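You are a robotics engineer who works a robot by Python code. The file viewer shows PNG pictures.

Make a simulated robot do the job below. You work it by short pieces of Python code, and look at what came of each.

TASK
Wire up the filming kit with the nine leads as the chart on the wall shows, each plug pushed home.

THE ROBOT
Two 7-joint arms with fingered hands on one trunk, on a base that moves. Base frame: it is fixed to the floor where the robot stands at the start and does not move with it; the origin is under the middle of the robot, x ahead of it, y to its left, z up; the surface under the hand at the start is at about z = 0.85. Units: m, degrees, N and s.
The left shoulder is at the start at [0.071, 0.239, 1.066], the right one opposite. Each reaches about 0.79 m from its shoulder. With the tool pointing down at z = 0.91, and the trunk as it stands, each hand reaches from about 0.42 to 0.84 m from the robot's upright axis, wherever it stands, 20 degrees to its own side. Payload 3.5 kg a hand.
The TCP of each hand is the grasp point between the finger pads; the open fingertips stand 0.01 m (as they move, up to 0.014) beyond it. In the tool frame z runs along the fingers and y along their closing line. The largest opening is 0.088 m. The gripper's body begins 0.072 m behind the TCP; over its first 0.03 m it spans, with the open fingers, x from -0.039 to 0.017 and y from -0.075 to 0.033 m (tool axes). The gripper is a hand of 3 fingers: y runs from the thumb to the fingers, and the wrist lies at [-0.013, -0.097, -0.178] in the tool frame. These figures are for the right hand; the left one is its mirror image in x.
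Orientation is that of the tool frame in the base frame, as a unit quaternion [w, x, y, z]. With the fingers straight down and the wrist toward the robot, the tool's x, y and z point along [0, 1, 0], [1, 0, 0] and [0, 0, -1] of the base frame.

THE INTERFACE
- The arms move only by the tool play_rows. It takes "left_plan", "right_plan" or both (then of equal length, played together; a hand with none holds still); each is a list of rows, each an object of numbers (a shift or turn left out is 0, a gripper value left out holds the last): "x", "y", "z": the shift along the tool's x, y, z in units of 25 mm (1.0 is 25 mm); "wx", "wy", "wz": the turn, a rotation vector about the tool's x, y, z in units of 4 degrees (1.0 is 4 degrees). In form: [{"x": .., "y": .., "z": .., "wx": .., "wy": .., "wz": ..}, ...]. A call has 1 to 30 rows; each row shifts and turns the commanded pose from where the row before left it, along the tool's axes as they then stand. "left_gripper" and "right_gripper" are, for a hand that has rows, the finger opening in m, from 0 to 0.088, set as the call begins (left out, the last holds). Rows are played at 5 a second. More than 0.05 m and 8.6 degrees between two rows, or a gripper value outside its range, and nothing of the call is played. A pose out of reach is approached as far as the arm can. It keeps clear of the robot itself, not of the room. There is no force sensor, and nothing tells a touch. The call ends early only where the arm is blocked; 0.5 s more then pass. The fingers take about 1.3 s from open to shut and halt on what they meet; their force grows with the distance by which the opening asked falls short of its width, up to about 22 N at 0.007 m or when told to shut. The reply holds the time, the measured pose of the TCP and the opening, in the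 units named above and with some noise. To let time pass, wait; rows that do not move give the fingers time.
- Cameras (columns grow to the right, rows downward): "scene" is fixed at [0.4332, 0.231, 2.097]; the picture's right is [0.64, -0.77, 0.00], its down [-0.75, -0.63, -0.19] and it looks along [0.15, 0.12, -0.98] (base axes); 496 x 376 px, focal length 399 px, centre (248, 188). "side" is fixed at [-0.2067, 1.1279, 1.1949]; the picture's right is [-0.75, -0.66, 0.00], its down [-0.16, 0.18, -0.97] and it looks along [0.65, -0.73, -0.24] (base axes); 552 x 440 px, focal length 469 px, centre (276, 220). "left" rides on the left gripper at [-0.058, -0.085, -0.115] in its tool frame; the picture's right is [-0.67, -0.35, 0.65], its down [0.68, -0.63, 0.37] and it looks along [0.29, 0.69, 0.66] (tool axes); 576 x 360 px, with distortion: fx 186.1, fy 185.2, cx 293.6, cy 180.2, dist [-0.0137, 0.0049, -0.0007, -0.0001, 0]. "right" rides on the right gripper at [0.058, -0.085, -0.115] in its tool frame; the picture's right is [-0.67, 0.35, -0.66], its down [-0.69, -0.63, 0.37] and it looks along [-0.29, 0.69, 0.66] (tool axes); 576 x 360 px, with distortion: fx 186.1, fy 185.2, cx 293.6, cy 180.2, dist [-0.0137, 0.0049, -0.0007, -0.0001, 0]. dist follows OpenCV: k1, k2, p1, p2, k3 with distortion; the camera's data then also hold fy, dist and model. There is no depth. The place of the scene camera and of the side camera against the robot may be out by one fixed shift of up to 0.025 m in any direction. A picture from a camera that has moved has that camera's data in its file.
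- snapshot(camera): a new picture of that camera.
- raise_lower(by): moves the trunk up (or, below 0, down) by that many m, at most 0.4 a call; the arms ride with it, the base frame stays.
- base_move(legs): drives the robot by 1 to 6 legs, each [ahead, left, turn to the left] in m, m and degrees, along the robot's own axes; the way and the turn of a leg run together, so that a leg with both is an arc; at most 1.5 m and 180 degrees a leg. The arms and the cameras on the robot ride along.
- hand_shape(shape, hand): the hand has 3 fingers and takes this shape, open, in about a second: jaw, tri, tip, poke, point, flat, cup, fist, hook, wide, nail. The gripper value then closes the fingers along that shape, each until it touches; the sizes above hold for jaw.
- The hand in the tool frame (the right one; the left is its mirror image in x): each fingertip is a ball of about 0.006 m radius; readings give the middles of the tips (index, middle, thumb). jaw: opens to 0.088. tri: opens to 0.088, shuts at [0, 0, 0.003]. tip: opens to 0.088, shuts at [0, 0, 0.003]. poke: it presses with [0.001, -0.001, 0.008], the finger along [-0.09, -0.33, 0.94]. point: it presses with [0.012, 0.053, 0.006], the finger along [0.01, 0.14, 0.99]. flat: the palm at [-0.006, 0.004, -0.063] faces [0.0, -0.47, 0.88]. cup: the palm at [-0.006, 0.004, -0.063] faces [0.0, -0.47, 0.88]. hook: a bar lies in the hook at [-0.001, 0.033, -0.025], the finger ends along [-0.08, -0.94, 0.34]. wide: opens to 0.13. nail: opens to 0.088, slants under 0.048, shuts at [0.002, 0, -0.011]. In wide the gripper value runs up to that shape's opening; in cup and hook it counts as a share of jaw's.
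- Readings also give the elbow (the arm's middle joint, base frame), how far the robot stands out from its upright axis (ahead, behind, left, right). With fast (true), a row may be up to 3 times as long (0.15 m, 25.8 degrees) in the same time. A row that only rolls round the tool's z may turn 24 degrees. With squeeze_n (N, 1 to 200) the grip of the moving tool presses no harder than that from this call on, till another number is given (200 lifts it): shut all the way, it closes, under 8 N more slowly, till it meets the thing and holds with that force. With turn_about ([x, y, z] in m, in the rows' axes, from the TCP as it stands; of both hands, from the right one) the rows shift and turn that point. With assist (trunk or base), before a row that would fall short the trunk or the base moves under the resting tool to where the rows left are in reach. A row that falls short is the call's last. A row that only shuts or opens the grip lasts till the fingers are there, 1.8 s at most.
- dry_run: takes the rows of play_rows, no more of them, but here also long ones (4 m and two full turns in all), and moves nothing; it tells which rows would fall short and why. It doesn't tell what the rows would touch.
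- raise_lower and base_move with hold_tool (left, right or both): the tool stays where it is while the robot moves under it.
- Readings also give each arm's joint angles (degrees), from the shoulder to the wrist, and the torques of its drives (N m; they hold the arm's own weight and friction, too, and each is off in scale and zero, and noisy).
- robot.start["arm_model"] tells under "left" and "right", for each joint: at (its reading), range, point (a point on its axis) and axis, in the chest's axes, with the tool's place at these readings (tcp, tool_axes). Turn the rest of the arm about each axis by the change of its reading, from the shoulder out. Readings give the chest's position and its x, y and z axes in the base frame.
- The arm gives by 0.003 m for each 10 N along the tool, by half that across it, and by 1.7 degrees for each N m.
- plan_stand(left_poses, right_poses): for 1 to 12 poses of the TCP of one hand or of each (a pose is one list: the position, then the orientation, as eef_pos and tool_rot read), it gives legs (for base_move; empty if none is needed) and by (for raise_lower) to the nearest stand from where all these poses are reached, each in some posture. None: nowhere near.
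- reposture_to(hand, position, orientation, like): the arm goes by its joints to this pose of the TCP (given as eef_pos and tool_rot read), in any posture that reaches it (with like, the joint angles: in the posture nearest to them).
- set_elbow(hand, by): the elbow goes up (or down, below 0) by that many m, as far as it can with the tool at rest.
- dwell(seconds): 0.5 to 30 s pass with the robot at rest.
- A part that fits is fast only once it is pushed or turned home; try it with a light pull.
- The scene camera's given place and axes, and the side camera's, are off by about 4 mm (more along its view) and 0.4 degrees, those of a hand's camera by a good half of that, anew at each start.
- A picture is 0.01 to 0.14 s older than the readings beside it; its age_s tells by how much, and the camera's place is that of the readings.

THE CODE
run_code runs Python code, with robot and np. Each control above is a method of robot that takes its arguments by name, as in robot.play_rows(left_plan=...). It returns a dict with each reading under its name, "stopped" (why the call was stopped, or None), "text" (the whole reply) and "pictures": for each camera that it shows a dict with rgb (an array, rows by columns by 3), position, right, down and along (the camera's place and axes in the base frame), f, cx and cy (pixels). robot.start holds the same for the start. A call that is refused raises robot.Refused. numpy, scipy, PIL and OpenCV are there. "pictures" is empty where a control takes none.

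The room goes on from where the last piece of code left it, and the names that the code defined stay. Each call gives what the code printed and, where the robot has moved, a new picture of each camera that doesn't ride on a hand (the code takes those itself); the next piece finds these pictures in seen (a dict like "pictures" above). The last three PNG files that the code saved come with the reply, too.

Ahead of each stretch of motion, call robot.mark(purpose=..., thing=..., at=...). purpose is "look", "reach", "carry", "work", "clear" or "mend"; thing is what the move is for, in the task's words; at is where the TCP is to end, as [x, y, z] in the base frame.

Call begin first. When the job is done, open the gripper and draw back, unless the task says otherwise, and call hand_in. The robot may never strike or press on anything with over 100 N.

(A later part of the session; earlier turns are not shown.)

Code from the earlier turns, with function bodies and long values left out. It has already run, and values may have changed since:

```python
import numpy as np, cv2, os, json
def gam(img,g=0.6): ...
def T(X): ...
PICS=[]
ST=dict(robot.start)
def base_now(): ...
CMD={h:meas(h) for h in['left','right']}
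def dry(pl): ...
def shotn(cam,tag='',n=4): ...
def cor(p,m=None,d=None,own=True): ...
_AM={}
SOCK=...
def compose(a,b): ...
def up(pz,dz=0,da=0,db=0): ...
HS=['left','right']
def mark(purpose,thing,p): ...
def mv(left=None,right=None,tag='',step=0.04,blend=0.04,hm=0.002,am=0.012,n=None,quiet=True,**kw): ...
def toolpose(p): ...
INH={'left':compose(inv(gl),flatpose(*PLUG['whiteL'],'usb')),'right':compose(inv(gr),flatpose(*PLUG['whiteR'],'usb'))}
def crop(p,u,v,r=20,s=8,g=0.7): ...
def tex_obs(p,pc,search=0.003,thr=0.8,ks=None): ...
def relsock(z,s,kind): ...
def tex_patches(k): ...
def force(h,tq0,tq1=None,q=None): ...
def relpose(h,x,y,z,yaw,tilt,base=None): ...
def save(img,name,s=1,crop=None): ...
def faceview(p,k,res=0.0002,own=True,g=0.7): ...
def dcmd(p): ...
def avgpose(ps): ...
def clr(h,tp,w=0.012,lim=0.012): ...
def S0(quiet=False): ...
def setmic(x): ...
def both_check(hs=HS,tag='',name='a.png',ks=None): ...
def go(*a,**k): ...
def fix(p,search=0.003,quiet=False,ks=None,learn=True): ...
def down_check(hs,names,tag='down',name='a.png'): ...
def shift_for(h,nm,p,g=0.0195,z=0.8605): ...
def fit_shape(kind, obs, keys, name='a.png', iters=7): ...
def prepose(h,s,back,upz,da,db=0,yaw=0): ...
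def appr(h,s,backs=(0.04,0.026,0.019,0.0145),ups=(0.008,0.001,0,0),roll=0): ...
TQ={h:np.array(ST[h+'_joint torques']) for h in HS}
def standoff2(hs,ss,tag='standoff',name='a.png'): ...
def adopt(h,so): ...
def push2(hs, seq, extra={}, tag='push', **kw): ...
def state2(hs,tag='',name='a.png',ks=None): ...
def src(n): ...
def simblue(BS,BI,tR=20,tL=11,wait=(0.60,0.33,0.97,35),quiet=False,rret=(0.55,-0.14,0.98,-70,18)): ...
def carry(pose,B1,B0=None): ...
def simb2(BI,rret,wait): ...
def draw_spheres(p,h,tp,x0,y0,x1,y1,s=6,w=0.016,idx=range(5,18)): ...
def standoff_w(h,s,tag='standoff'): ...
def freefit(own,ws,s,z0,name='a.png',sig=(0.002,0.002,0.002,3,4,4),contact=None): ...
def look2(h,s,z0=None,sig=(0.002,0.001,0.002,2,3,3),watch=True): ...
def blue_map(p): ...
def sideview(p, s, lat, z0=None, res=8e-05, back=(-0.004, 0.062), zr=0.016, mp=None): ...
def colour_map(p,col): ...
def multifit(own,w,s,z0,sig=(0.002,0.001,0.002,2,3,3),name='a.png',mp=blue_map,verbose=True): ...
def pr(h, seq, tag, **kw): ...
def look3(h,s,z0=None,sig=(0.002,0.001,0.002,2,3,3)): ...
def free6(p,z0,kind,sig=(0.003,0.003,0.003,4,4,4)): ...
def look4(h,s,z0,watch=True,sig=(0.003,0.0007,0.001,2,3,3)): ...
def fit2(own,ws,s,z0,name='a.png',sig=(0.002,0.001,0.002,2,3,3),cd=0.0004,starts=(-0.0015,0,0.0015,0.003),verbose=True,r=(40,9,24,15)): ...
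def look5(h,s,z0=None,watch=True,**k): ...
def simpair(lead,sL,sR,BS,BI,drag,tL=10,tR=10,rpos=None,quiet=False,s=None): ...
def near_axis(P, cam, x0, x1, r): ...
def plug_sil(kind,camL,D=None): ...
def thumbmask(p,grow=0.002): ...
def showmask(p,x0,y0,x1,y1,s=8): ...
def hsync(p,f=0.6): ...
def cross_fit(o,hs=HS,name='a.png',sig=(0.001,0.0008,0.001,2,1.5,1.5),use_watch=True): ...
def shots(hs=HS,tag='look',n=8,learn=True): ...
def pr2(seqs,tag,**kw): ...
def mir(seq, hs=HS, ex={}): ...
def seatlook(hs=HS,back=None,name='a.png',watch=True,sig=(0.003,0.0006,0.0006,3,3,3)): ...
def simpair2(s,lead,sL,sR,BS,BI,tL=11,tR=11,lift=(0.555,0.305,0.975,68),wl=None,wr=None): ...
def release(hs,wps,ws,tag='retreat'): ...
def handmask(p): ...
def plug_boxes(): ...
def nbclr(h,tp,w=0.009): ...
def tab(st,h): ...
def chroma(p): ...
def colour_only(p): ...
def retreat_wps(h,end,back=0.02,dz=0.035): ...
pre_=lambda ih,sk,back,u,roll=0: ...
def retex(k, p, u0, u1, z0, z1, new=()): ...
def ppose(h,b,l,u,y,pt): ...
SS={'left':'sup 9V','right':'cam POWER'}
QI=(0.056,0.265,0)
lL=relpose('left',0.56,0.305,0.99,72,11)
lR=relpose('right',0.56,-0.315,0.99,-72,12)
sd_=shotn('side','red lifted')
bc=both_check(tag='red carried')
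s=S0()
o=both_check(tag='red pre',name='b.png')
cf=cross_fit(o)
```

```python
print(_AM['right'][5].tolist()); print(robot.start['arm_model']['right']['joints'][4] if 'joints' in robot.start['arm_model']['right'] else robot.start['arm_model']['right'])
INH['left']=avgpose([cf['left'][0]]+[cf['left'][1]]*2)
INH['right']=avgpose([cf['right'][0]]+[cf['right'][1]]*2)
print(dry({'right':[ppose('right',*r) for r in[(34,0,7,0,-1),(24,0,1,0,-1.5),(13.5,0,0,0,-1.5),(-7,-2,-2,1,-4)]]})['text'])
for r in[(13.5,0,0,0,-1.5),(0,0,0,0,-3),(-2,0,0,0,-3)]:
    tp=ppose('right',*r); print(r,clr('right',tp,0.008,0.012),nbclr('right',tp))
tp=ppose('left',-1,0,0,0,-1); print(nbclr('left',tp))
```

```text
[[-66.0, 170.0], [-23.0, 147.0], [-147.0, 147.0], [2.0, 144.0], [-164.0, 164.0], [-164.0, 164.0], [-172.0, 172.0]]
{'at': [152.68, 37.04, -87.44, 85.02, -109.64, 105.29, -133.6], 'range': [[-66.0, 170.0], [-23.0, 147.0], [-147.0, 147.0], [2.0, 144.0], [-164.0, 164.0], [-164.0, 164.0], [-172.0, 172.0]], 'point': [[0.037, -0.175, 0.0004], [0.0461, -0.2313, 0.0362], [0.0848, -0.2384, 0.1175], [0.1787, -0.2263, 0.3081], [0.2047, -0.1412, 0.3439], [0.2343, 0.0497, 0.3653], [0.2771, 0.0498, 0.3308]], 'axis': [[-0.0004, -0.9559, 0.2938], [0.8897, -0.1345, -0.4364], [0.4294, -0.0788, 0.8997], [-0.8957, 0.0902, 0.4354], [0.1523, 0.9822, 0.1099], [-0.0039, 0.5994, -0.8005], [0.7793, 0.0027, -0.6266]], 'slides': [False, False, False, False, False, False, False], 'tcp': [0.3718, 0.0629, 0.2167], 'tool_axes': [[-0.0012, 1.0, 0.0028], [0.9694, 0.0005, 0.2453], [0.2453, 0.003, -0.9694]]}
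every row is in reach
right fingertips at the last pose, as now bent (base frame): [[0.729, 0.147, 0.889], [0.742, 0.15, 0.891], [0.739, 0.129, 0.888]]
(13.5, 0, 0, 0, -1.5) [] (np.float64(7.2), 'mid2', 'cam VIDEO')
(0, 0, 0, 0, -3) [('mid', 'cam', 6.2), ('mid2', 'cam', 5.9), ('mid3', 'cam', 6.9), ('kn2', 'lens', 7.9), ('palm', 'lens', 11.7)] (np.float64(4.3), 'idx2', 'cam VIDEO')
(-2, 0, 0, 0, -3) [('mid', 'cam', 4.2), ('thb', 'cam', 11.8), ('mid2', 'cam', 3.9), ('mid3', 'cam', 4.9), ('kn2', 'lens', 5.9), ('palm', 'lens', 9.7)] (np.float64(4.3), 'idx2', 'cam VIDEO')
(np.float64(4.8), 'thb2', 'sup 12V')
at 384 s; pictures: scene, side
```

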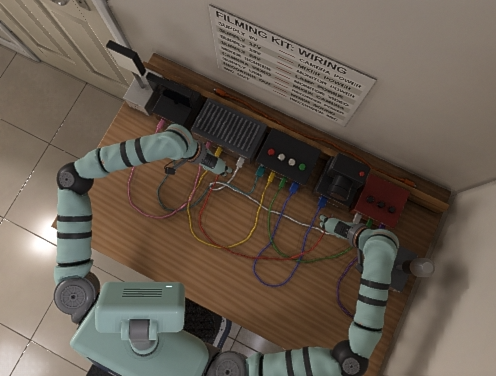

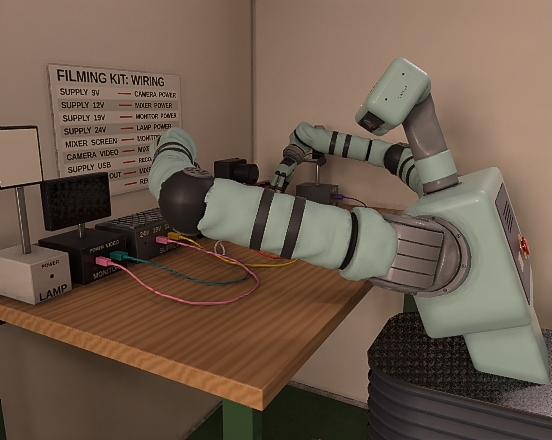

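```python
ROLL={'left':-3,'right':5}
for h in HS: hsync(o[h],0.7)
mark('carry','the red plugs to SUPPLY 9V and CAMERA POWER',ppose('left',13.5,0,0,0,0)[0])
pr2({'left':[(34,0,7,0,0),(24,0,1,0,0),(18,0,0,0,0),(13.5,0,0,0,0)],'right':[(34,0,7,0,-1.2),(24,0,1,0,-1.5),(18,0,0,0,-1.5),(13.5,0,-0.3,0,-1.5)]},'mouth')
for h in HS: TQ[h]=np.array(ST[h+'_joint torques'])
print(np.round(ST['right_joint angles']),T(np.array(ST['right_elbow'])))
o=shots(); cf=cross_fit(o)
for h in HS: relsock(compose(toolpose(o[h]),INH[h]),SS[h],'dc')
save(np.vstack([faceview(o['left'],'sup',0.00022),faceview(o['right'],'cam',0.00013)]),'c.png')
```

```text
mouth left at [0.7287 0.3156 0.8933] err mm [-0.3 -2.7 -1.2] deg [ 0.04 -0.06 -0.44] w 0.0075
  mouth right at [ 0.7262 -0.0384  0.8936] err mm [-2.2 -0.7 -0.2] deg [0.07 0.07 0.37] w 0.0056
[ 98.  74. -57.  64. 158. -98. -51.] [ 0.4157 -0.1799  1.0015]
 fix 341 left look {'mix': 3, 'sup': 6} med 0.10 max 0.20 [ 0.1  3.  -0.2] [ 0.06 -0.05 -0.09] sd 0.21
 fix 342 right look {'cam': 1, 'rec': 2} med 0.12 max 0.47 [-0.5 -0.2 -1.1] [ 0.05  0.02 -0.02] sd 0.45
 tool minus cmd [ 0.09  0.09 -0.64] [ 0.09 -0.13 -0.51]
 tool minus cmd [-0.44 -0.78 -0.86] [0.01 0.07 0.28]
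left sup 9V
 in socket frame: face [-12.8   0.1  -0.6] tip [-3.7  0.  -0.7] mm, turn(roll,pitch,yaw) [-2.9  0.4 -0.4]
  med 0.09 n 40 sd [0.45 0.57 0.6 ] [1.9 1.2 0.9] cams differ [0. 0. 0.] tips [[-25.5, -9.4, -2.1], [-11.7, -9.8, 2.0], [-21.9, 9.7, -0.3]]
 in socket frame: face [-12.5   0.3  -0.1] tip [-3.4  0.5  0.2] mm, turn(roll,pitch,yaw) [-3.6 -1.9  1.3]
  med 0.18 n 109 sd [0.25 0.37 0.34] [1.9 0.6 0.6] cams differ [-0.1  0.   0. ] tips [[-26.1, -8.9, -1.6], [-12.1, -9.7, 1.9], [-21.9, 10.0, 0.3]]
right cam POWER
 in socket frame: face [-13.9  -0.9  -1.1] tip [-4.8 -0.8 -0.9] mm, turn(roll,pitch,yaw) [ 4.9 -1.2  0.6]
  med 0.14 n 45 sd [0.45 0.57 0.6 ] [1.9 1.1 0.9] cams differ [0. 0. 0.] tips [[-25.0, 8.4, -1.2], [-12.2, 8.8, 1.2], [-20.8, -11.2, -0.0]]
 in socket frame: face [-14.2  -1.6  -0.4] tip [-5.1 -1.6  0. ] mm, turn(roll,pitch,yaw) [ 5.7 -2.3 -0.2]
  med 0.18 n 107 sd [0.26 0.39 0.36] [1.9 0.6 0.7] cams differ [-0.2 -0.1  0.1] tips [[-25.0, 8.6, -1.6], [-12.1, 9.2, 0.5], [-20.4, -10.9, -0.3]]
 in socket frame: face [-13.4  -0.1  -0.6] tip [-4.3 -0.2 -0.6] mm, turn(roll,pitch,yaw) [-2.9 -0.1 -0.5]
 in socket frame: face [-14.   -0.7  -1.2] tip [-4.8 -0.6 -1. ] mm, turn(roll,pitch,yaw) [ 5.  -1.4  0.3]
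at 386 s; pictures: scene, side, a.png, c.png
```

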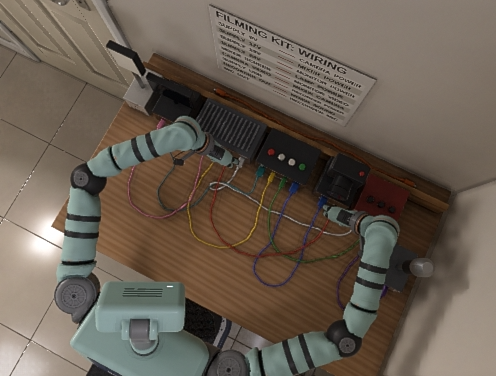

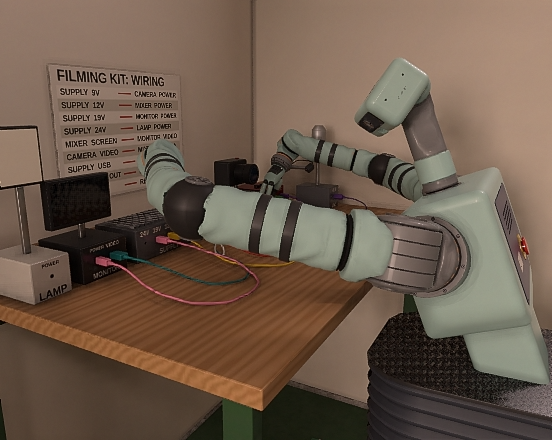

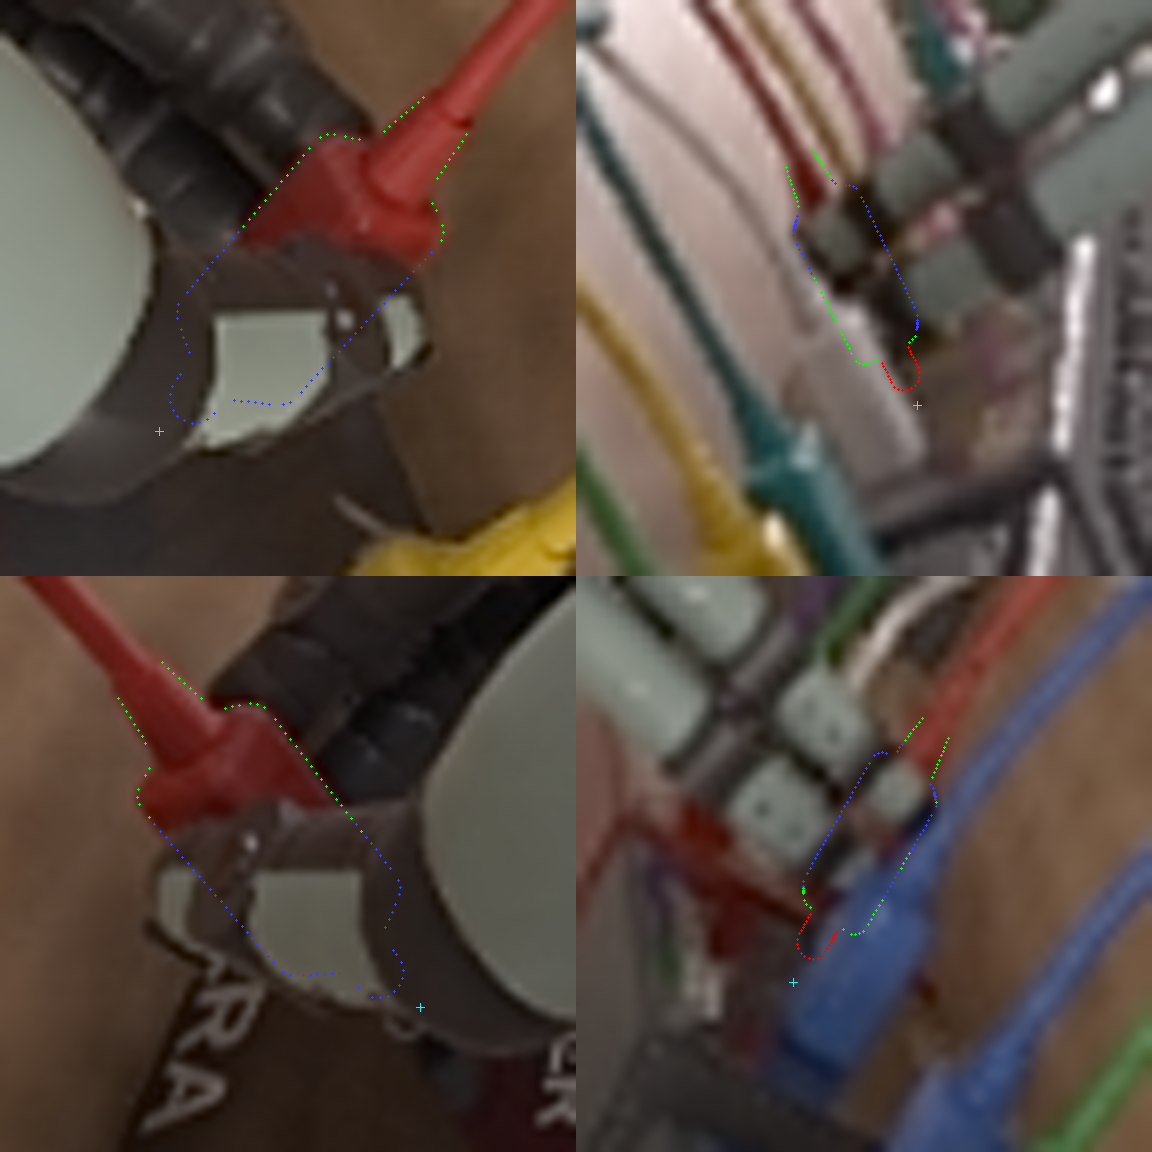

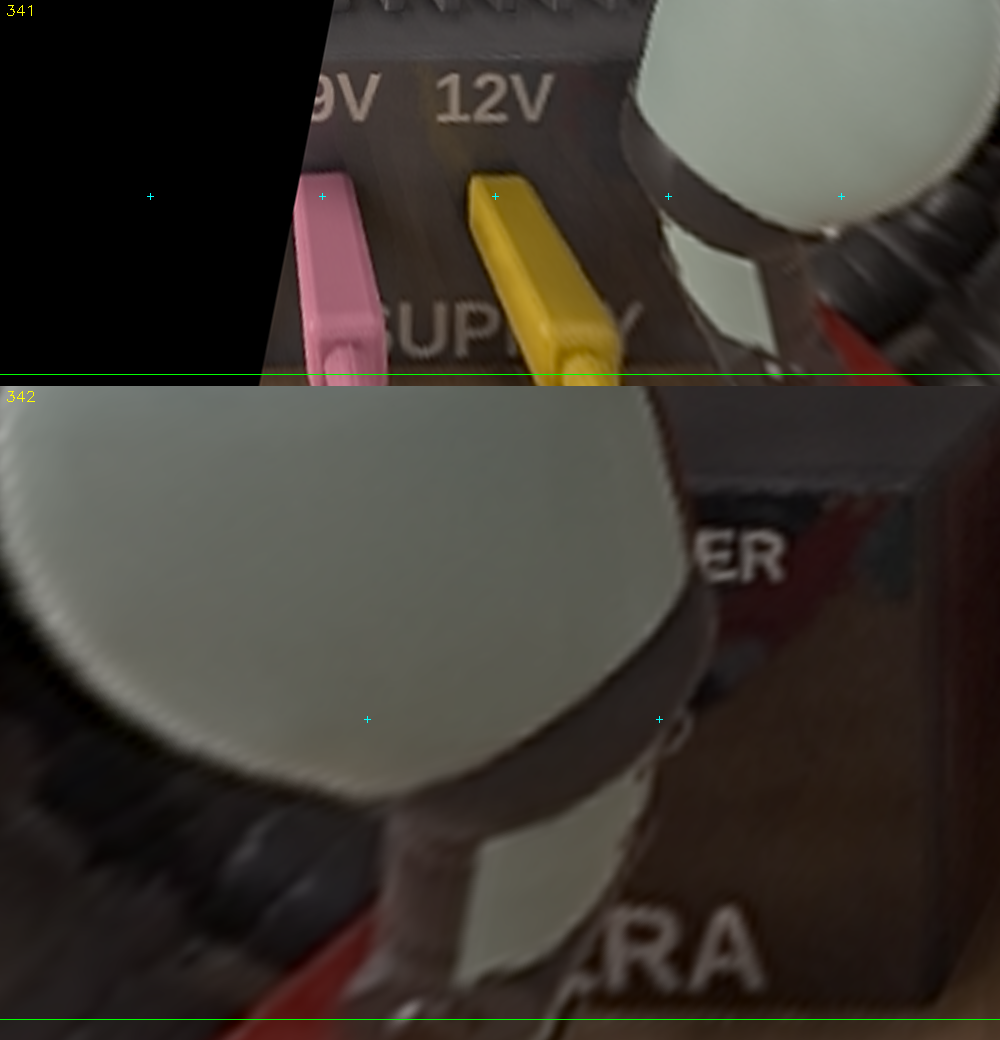

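```python
p0=PICS[340]; fix(p0,ks=['cam'],learn=False)
u0=SOCK['cam POWER'][1]
P_=tex_patches('cam'); P_+=[dict(k='cam',u=u0+du,z=z,hw=hw,hh=hh) for du,z,hw,hh in((-0.0140,0.9133,0.0038,0.0052),(-0.009,0.8625,0.0055,0.0068),(-0.004,0.8625,0.005,0.0068))]
p=o['right']; p['learnt']=False
fix(p,ks=['cam']); dcmd(p)
print([(x[0],np.round(T(x[1]),3).tolist()[1:],round(float(x[3]),2),round(float(x[4])*1000,2),round(float(x[5])*1000,2)) for x in tex_obs(p,cor(p),0.002,0.6)])
print('340',[(x[0],np.round(T(x[1]),3).tolist()[1:],round(float(x[3]),2),round(float(x[4])*1000,2),round(float(x[5])*1000,2)) for x in tex_obs(p0,cor(p0),0.002,0.6)])
cf=cross_fit(o,['right']); relsock(compose(toolpose(p),INH['right']),SS['right'],'dc')
save(np.vstack([faceview(p0,'cam',0.00013)[:,400:],faceview(p,'cam',0.00013)[:,400:]]),'c.png')
```

```text
fix 340 right red pre {'cam': 8} med 0.05 max 0.16 [-0.1  0.1 -0. ] [0.02 0.01 0.  ] sd 0.43
 fix 342 right look {'cam': 2} med 0.01 max 0.01 [-0.3 -0.  -0.6] [-0.    0.01  0.  ] sd 0.75
 tool minus cmd [-0.32 -0.59 -0.48] [-0.05  0.07  0.3 ]
[('cam', [-0.046, 0.864], 0.99, 0.0, 0.0), ('cam', [-0.045, 0.862], 0.99, -0.0, -0.0), ('rec', [-0.107, 0.914], 0.91, 0.23, 0.6), ('rec', [-0.099, 0.914], 0.95, 0.15, 0.56)]
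340 [('cam', [-0.052, 0.914], 0.98, -0.03, -0.05), ('cam', [-0.044, 0.914], 0.97, -0.01, 0.01), ('cam', [-0.036, 0.914], 0.98, 0.03, 0.02), ('cam', [-0.046, 0.864], 0.99, -0.03, 0.1), ('cam', [-0.038, 0.864], 0.99, 0.0, 0.0), ('cam', [-0.03, 0.864], 0.97, -0.05, 0.01), ('cam', [-0.022, 0.864], 0.96, -0.09, -0.01), ('cam', [-0.036, 0.892], 0.95, 0.19, -0.06), ('cam', [-0.05, 0.913], 0.98, -0.02, -0.05), ('cam', [-0.045, 0.862], 0.99, -0.03, 0.09), ('cam', [-0.04, 0.862], 0.99, -0.01, 0.03), ('rec', [-0.099, 0.914], 0.97, 0.06, 0.52)]
right cam POWER
 in socket frame: face [-13.8  -0.7  -0.7] tip [-4.7 -0.6 -0.5] mm, turn(roll,pitch,yaw) [ 4.9 -1.2  0.7]
  med 0.14 n 45 sd [0.45 0.57 0.6 ] [1.9 1.1 0.9] cams differ [0. 0. 0.] tips [[-25.0, 8.4, -1.2], [-12.2, 8.8, 1.2], [-20.8, -11.2, -0.0]]
 in socket frame: face [-14.   -1.3  -0.1] tip [-4.9 -1.3  0.3] mm, turn(roll,pitch,yaw) [ 5.6 -2.3 -0.2]
  med 0.17 n 107 sd [0.26 0.39 0.36] [1.9 0.6 0.7] cams differ [-0.2 -0.1  0.1] tips [[-25.0, 8.5, -1.5], [-12.1, 9.1, 0.7], [-20.4, -11.0, -0.2]]
 in socket frame: face [-13.8  -0.5  -0.8] tip [-4.7 -0.4 -0.6] mm, turn(roll,pitch,yaw) [ 4.9 -1.4  0.4]
at 386 s; pictures: a.png, c.png
```

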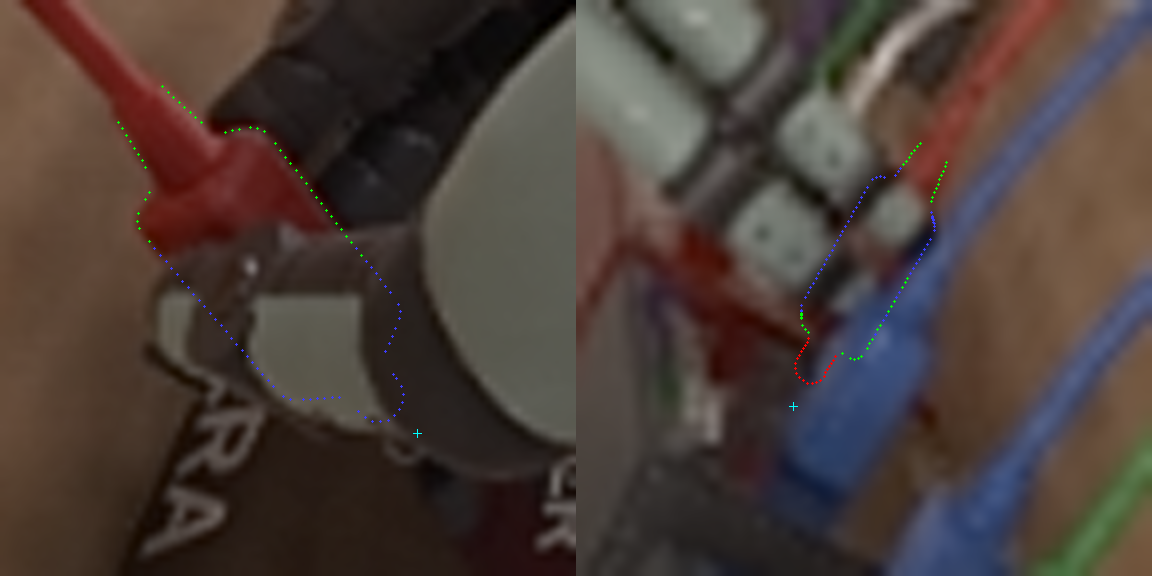

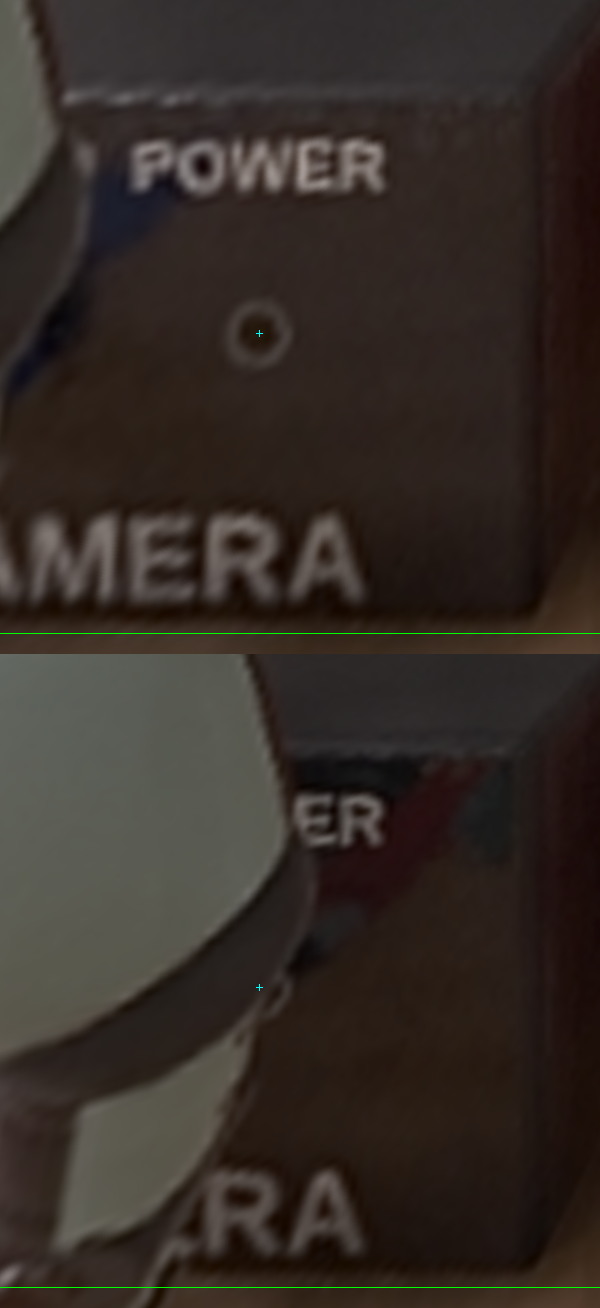

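```python
cfo=cross_fit(o,use_watch=False,name='b.png')
for h in HS: INH[h]=avgpose([INH[h],cfo[h][0]]); hsync(o[h],0.7)
mark('work','push the red plugs into SUPPLY 9V and CAMERA POWER',ppose('left',0,0,0,0,0)[0])
pr2({'left':[(b,0,0,0,0) for b in(12.3,10.6,8.8,6.8,4.6)],'right':[(b,0,-0.3,0,-1.5) for b in(12.3,10.6,8.8,6.8,4.6)]},'feed')
sl=seatlook()
```

```text
left sup 9V
 in socket frame: face [-12.8   0.1  -0.6] tip [-3.7  0.  -0.7] mm, turn(roll,pitch,yaw) [-2.9  0.4 -0.4]
  med 0.09 n 40 sd [0.45 0.57 0.6 ] [1.9 1.2 0.9] cams differ [0. 0. 0.] tips [[-25.5, -9.4, -2.1], [-11.7, -9.8, 2.0], [-21.9, 9.7, -0.3]]
right cam POWER
 in socket frame: face [-13.8  -0.7  -0.7] tip [-4.7 -0.6 -0.5] mm, turn(roll,pitch,yaw) [ 4.9 -1.2  0.7]
  med 0.14 n 45 sd [0.45 0.57 0.6 ] [1.9 1.1 0.9] cams differ [0. 0. 0.] tips [[-25.0, 8.4, -1.2], [-12.2, 8.8, 1.2], [-20.8, -11.2, -0.0]]
  feed left at [0.7365 0.318  0.8941] err mm [-1.  -0.2 -0.3] deg [0.12 0.2  0.2 ] w 0.0075
  feed right at [ 0.7332 -0.0378  0.8952] err mm [-4.1 -0.3  1.4] deg [0.09 0.19 0.07] w 0.0071
 fix 343 left look {'mix': 3, 'sup': 6} med 0.10 max 0.18 [-0.2  3.   0.9] [ 0.03 -0.08 -0.15] sd 0.21
 fix 344 right look {'mix': 3, 'cam': 2, 'rec': 2} med 0.49 max 0.60 [0.7 0.1 0.3] [ 0.14 -0.06  0.02] sd 0.32
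 tool minus cmd [-1.82  0.9   0.81] [ 0.14  0.17 -0.12]
 tool minus cmd [-2.89  0.05  1.74] [ 0.1   0.14 -0.09]
left sup 9V force [ 5.6  0.8 -1. ] w 0.0075 rigid back 6.4
 in socket frame: face [-6.6 -0.1  0.2] tip [ 2.5 -0.3  0.2] mm, turn(roll,pitch,yaw) [-2.4  0.1 -1.3]
  med 0.06 n 47 sd [0.57 0.43 0.45] [2.7 2.  1.5] cams differ [0. 0. 0.] tips [[-25.7, -8.8, -0.9], [-11.0, -9.0, 2.7], [-22.4, 11.2, -0.2]]
 in socket frame: face [-6.8  0.2  0.6] tip [2.3 0.  0.6] mm, turn(roll,pitch,yaw) [-2.3 -0.3 -1.1]
  med 0.11 n 112 sd [0.26 0.33 0.3 ] [2.5 0.6 0.6] cams differ [-0.2  0.1  0.1] tips [[-25.6, -9.0, -1.2], [-10.8, -9.2, 2.4], [-22.2, 11.0, -0.4]]
right cam POWER force [ 3.1 -0.9  0.4] w 0.0071 rigid back 7.5
 in socket frame: face [-8.5  0.4  0.7] tip [0.6 0.5 0.3] mm, turn(roll,pitch,yaw) [4.6 2.  0.7]
  med 0.13 n 49 sd [0.61 0.44 0.44] [2.6 1.9 1.6] cams differ [0. 0. 0.] tips [[-24.8, 9.5, -1.4], [-10.2, 8.9, 1.0], [-20.3, -11.6, -1.1]]
 in socket frame: face [-8.5  0.1  1.2] tip [0.7 0.1 1.1] mm, turn(roll,pitch,yaw) [ 5.1  0.4 -0.3]
  med 0.23 n 104 sd [0.29 0.36 0.3 ] [2.6 0.6 0.7] cams differ [-0.2 -0.1  0.1] tips [[-25.0, 9.3, -1.3], [-10.4, 9.0, 0.6], [-20.1, -11.7, -1.0]]
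at 387 s; pictures: scene, side, b.png, a.png
```

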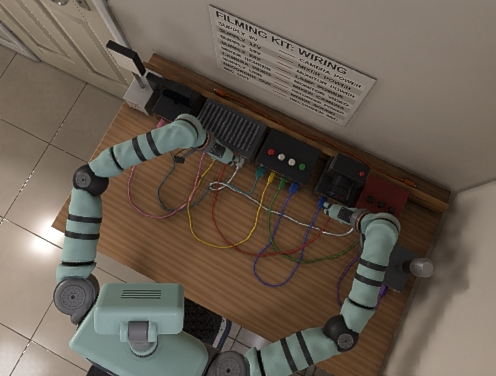

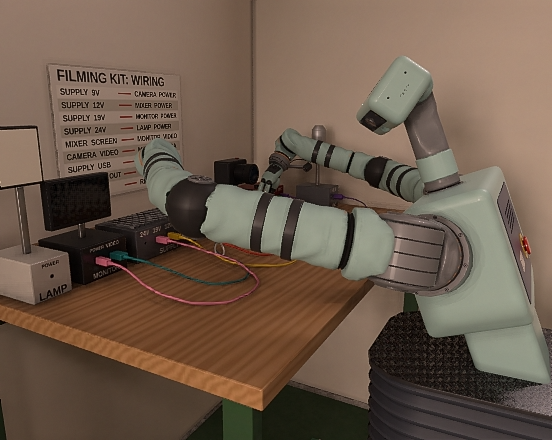

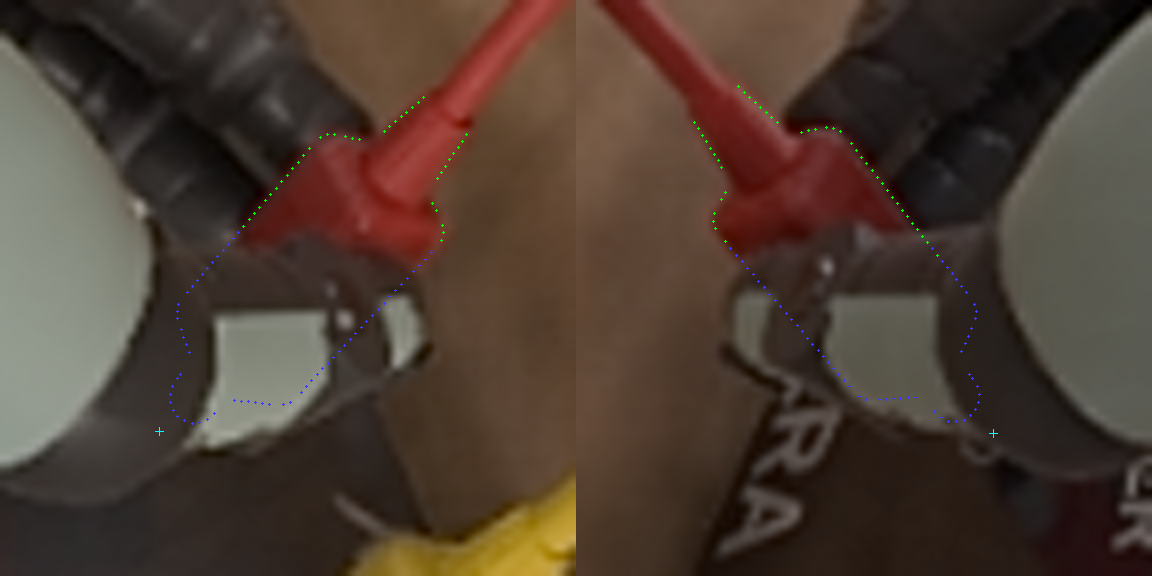

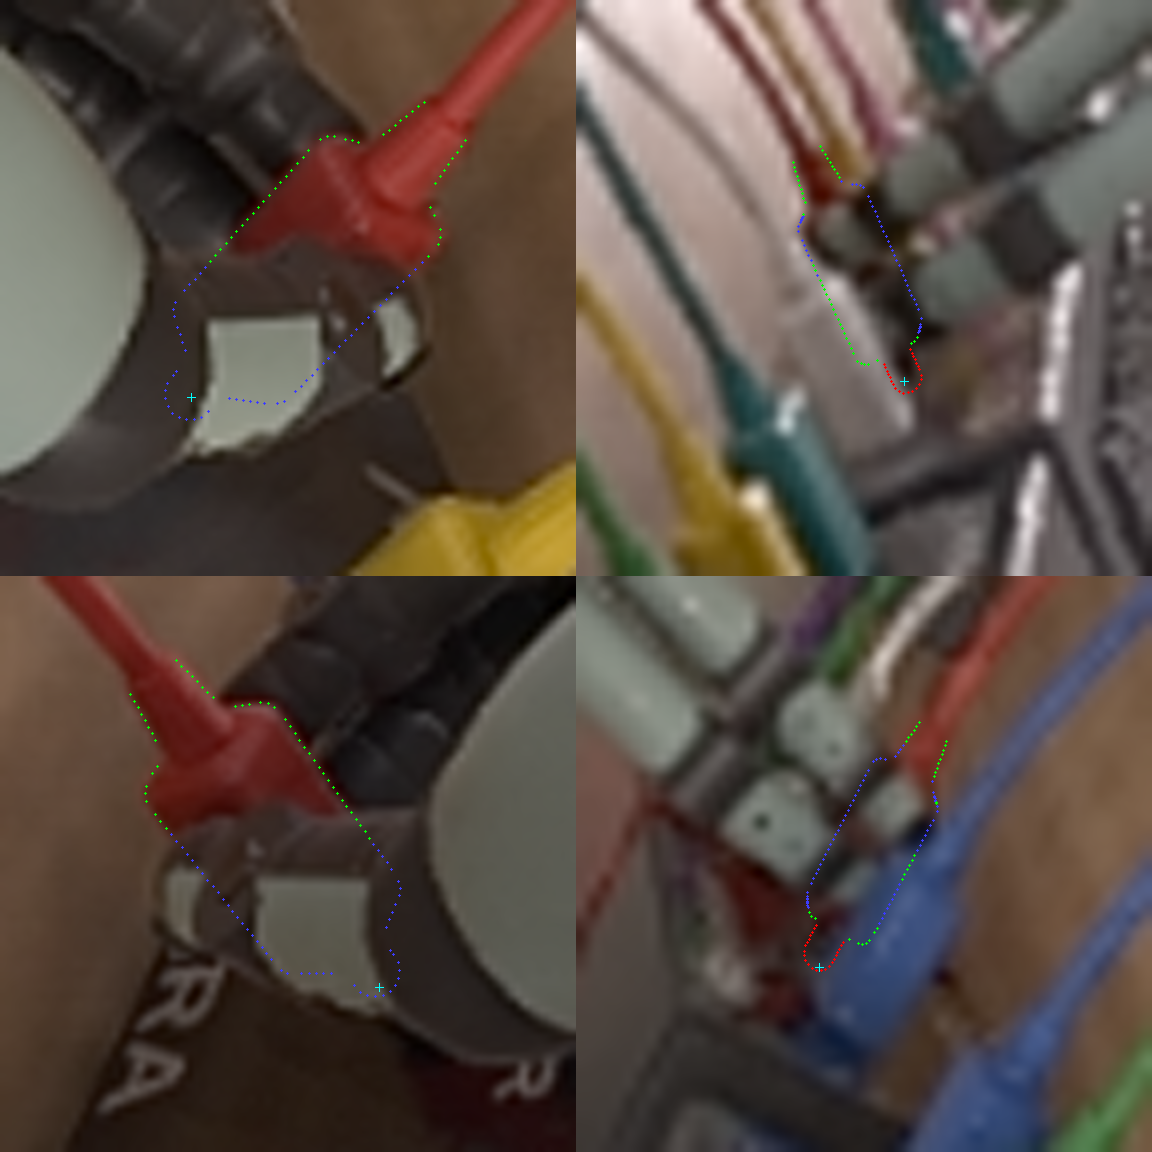

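```python
p=PICS[344]; fix(p,ks=['cam'],learn=False); dcmd(p)
print([(x[0],np.round(T(x[1]),3).tolist()[1:],round(float(x[3]),2),round(float(x[4])*1000,2),round(float(x[5])*1000,2)) for x in tex_obs(p,cor(p),0.002,0.6)])
z0=compose(toolpose(p),INH['right']); relsock(z0,'cam POWER','dc')
z,rel=freefit(p,[],'cam POWER',z0,sig=(0.0015,0.0005,0.0008,2,3,3),name='a.png')
a_=crop(PICS[342],300,212,30,14,0.6); b_=crop(p,300,212,30,14,0.6)
a_=crop(PICS[342],288,222,36,12,0.6); b_=crop(p,288,222,36,12,0.6)
save(np.hstack([a_,b_]),'b.png')
save(np.vstack([faceview(PICS[342],'cam',0.00013)[:,400:],faceview(p,'cam',0.00013)[:,400:]]),'c.png')
```

```text
fix 344 right look {'cam': 2} med 0.02 max 0.03 [1.1 0.3 0.8] [ 0.03 -0.04 -0.01] sd 0.77
 tool minus cmd [-2.54  0.14  2.04] [ 0.01  0.19 -0.12]
[('mix', [0.133, 0.914], 0.91, -2.78, -0.09), ('mix', [0.141, 0.914], 0.97, 0.5, 0.49), ('mix', [0.149, 0.914], 0.96, -1.81, 0.35), ('cam', [-0.046, 0.864], 0.99, 0.01, -0.03), ('cam', [-0.045, 0.862], 0.99, 0.01, -0.03), ('rec', [-0.107, 0.914], 0.92, 0.04, 0.68), ('rec', [-0.099, 0.914], 0.96, -0.01, 0.65)]
 in socket frame: face [-7.1  0.1  1.7] tip [2.  0.1 1.9] mm, turn(roll,pitch,yaw) [ 5.  -1.3 -0.1]
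 in socket frame: face [-7.9  0.1  1.7] tip [ 1.2 -0.   1.8] mm, turn(roll,pitch,yaw) [ 4.9 -0.4 -0.8]
  med 0.15 n 49 sd [0.53 0.42 0.47] [1.9 1.9 1.5] cams differ [0. 0. 0.] tips [[-25.3, 9.3, -1.2], [-10.6, 9.0, 0.6], [-20.3, -11.7, -0.9]]
at 387 s; pictures: a.png, b.png, c.png
```

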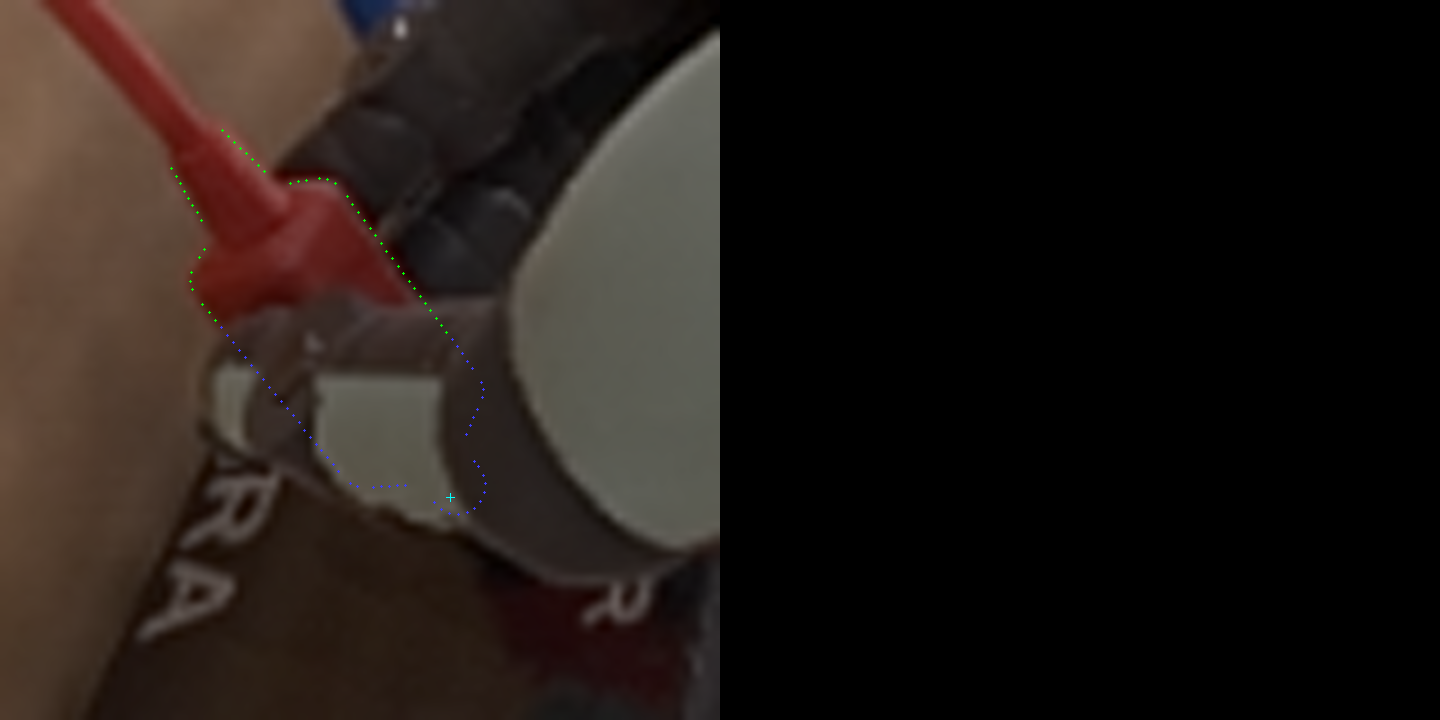

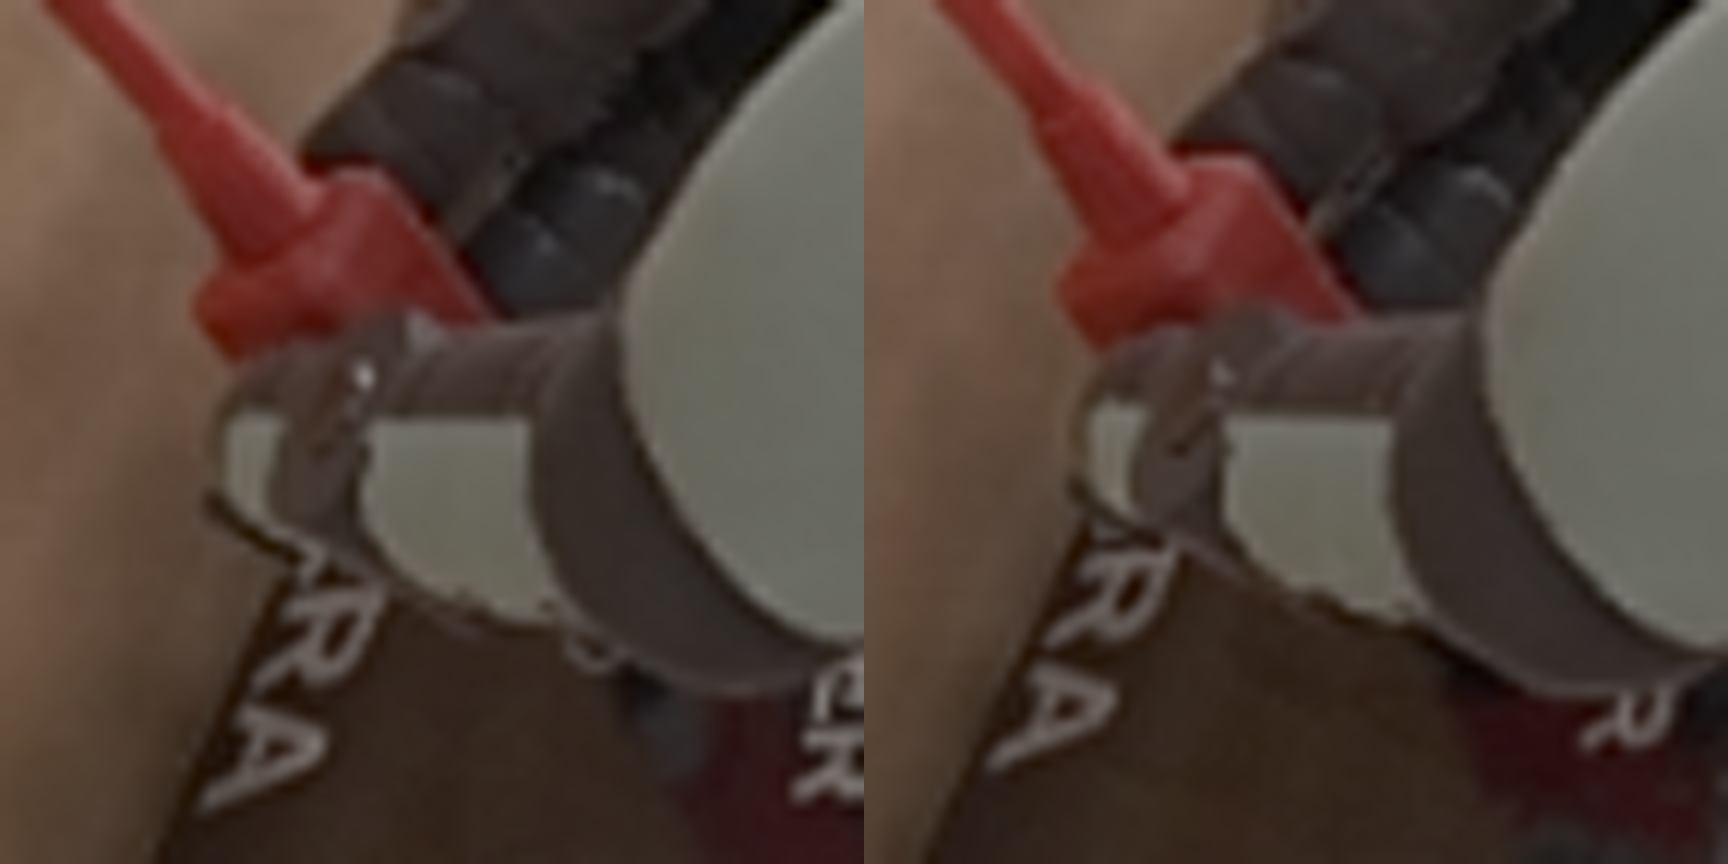

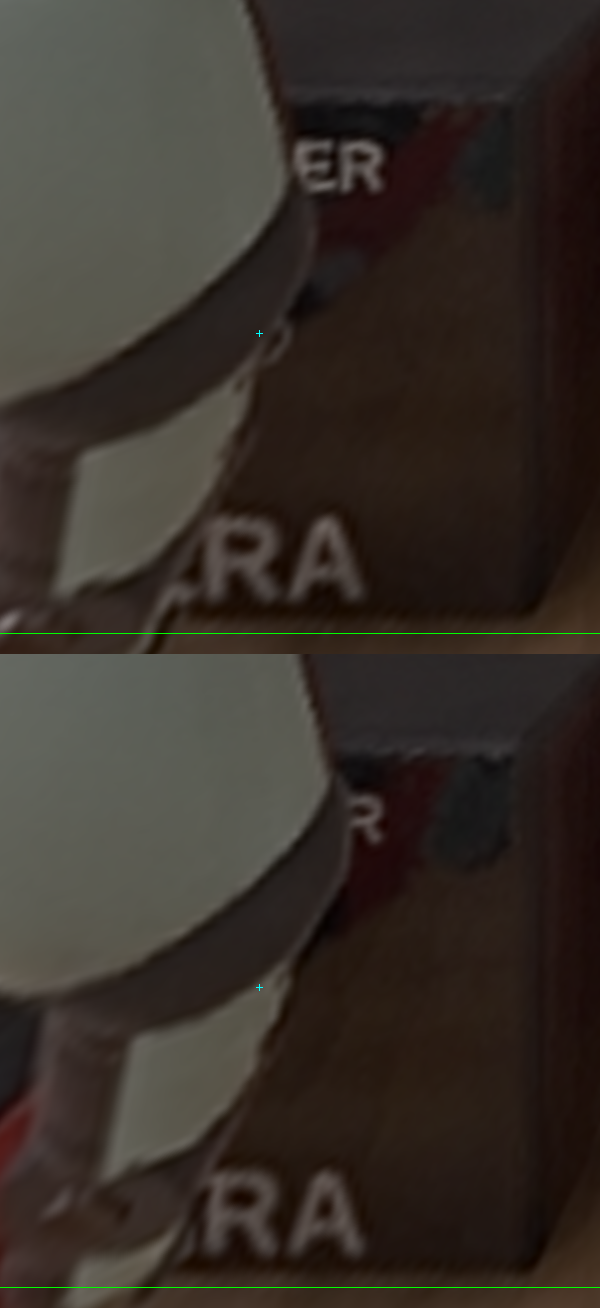

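```python
pr2({'right':[(4.8,0,-1.1,0,-1.5),(4.6,0,-1.8,0,-1.5),(4.2,0,-1.9,0,-1.5)]},'lower')
def lookR(ks=('cam',),z0=None):
    p=fix(shotn('right','look',8),ks=list(ks),learn=False); dcmd(p); print('  force',force('right',TQ['right']),'w',ST['right_width'],np.round(ST['right_joint angles']))
    print([(x[0],round(float(x[3]),2),round(float(x[4])*1000,2),round(float(x[5])*1000,2)) for x in tex_obs(p,cor(p),0.002,0.6,ks=['cam','rec'])])
    zr=compose(toolpose(p),INH['right']); relsock(zr,'cam POWER','dc')
    return p,freefit(p,[],'cam POWER',z0 or zr,sig=(0.002,0.0005,0.0008,2,3,3),name='a.png')[0]
p,z=lookR()
```

```text
lower right at [ 0.7346 -0.0363  0.893 ] err mm [-3.1  1.2  0.8] deg [0.09 0.19 0.07] w 0.0065
 fix 345 right look {'cam': 1} med 0.04 max 0.04 [ 1.2 -0.3  0.4] [ 0.02 -0.04 -0.02] sd 0.77
 tool minus cmd [-1.88 -0.18  1.67] [-0.03  0.2   0.08]
  force [ 3.9 -1.4 -0.3] w 0.0065 [  96.   70.  -51.   60.  155. -102.  -49.]
[('cam', 0.99, 0.03, -0.06), ('rec', 0.93, 0.05, 0.86), ('rec', 0.95, 0.03, 0.82)]
 in socket frame: face [-6.1 -0.2 -0.3] tip [ 3.  -0.1 -0.1] mm, turn(roll,pitch,yaw) [ 5.  -1.3  0.1]
 in socket frame: face [-7.5  0.   0.4] tip [1.6 0.3 0.5] mm, turn(roll,pitch,yaw) [ 4.9 -0.6  1.7]
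  med 0.11 n 50 sd [0.55 0.41 0.48] [1.9 1.9 1.5] cams differ [0. 0. 0.] tips [[-24.2, 10.0, -1.8], [-9.6, 9.2, -0.1], [-20.1, -11.2, -1.5]]
at 388 s; pictures: scene, side, a.png
```

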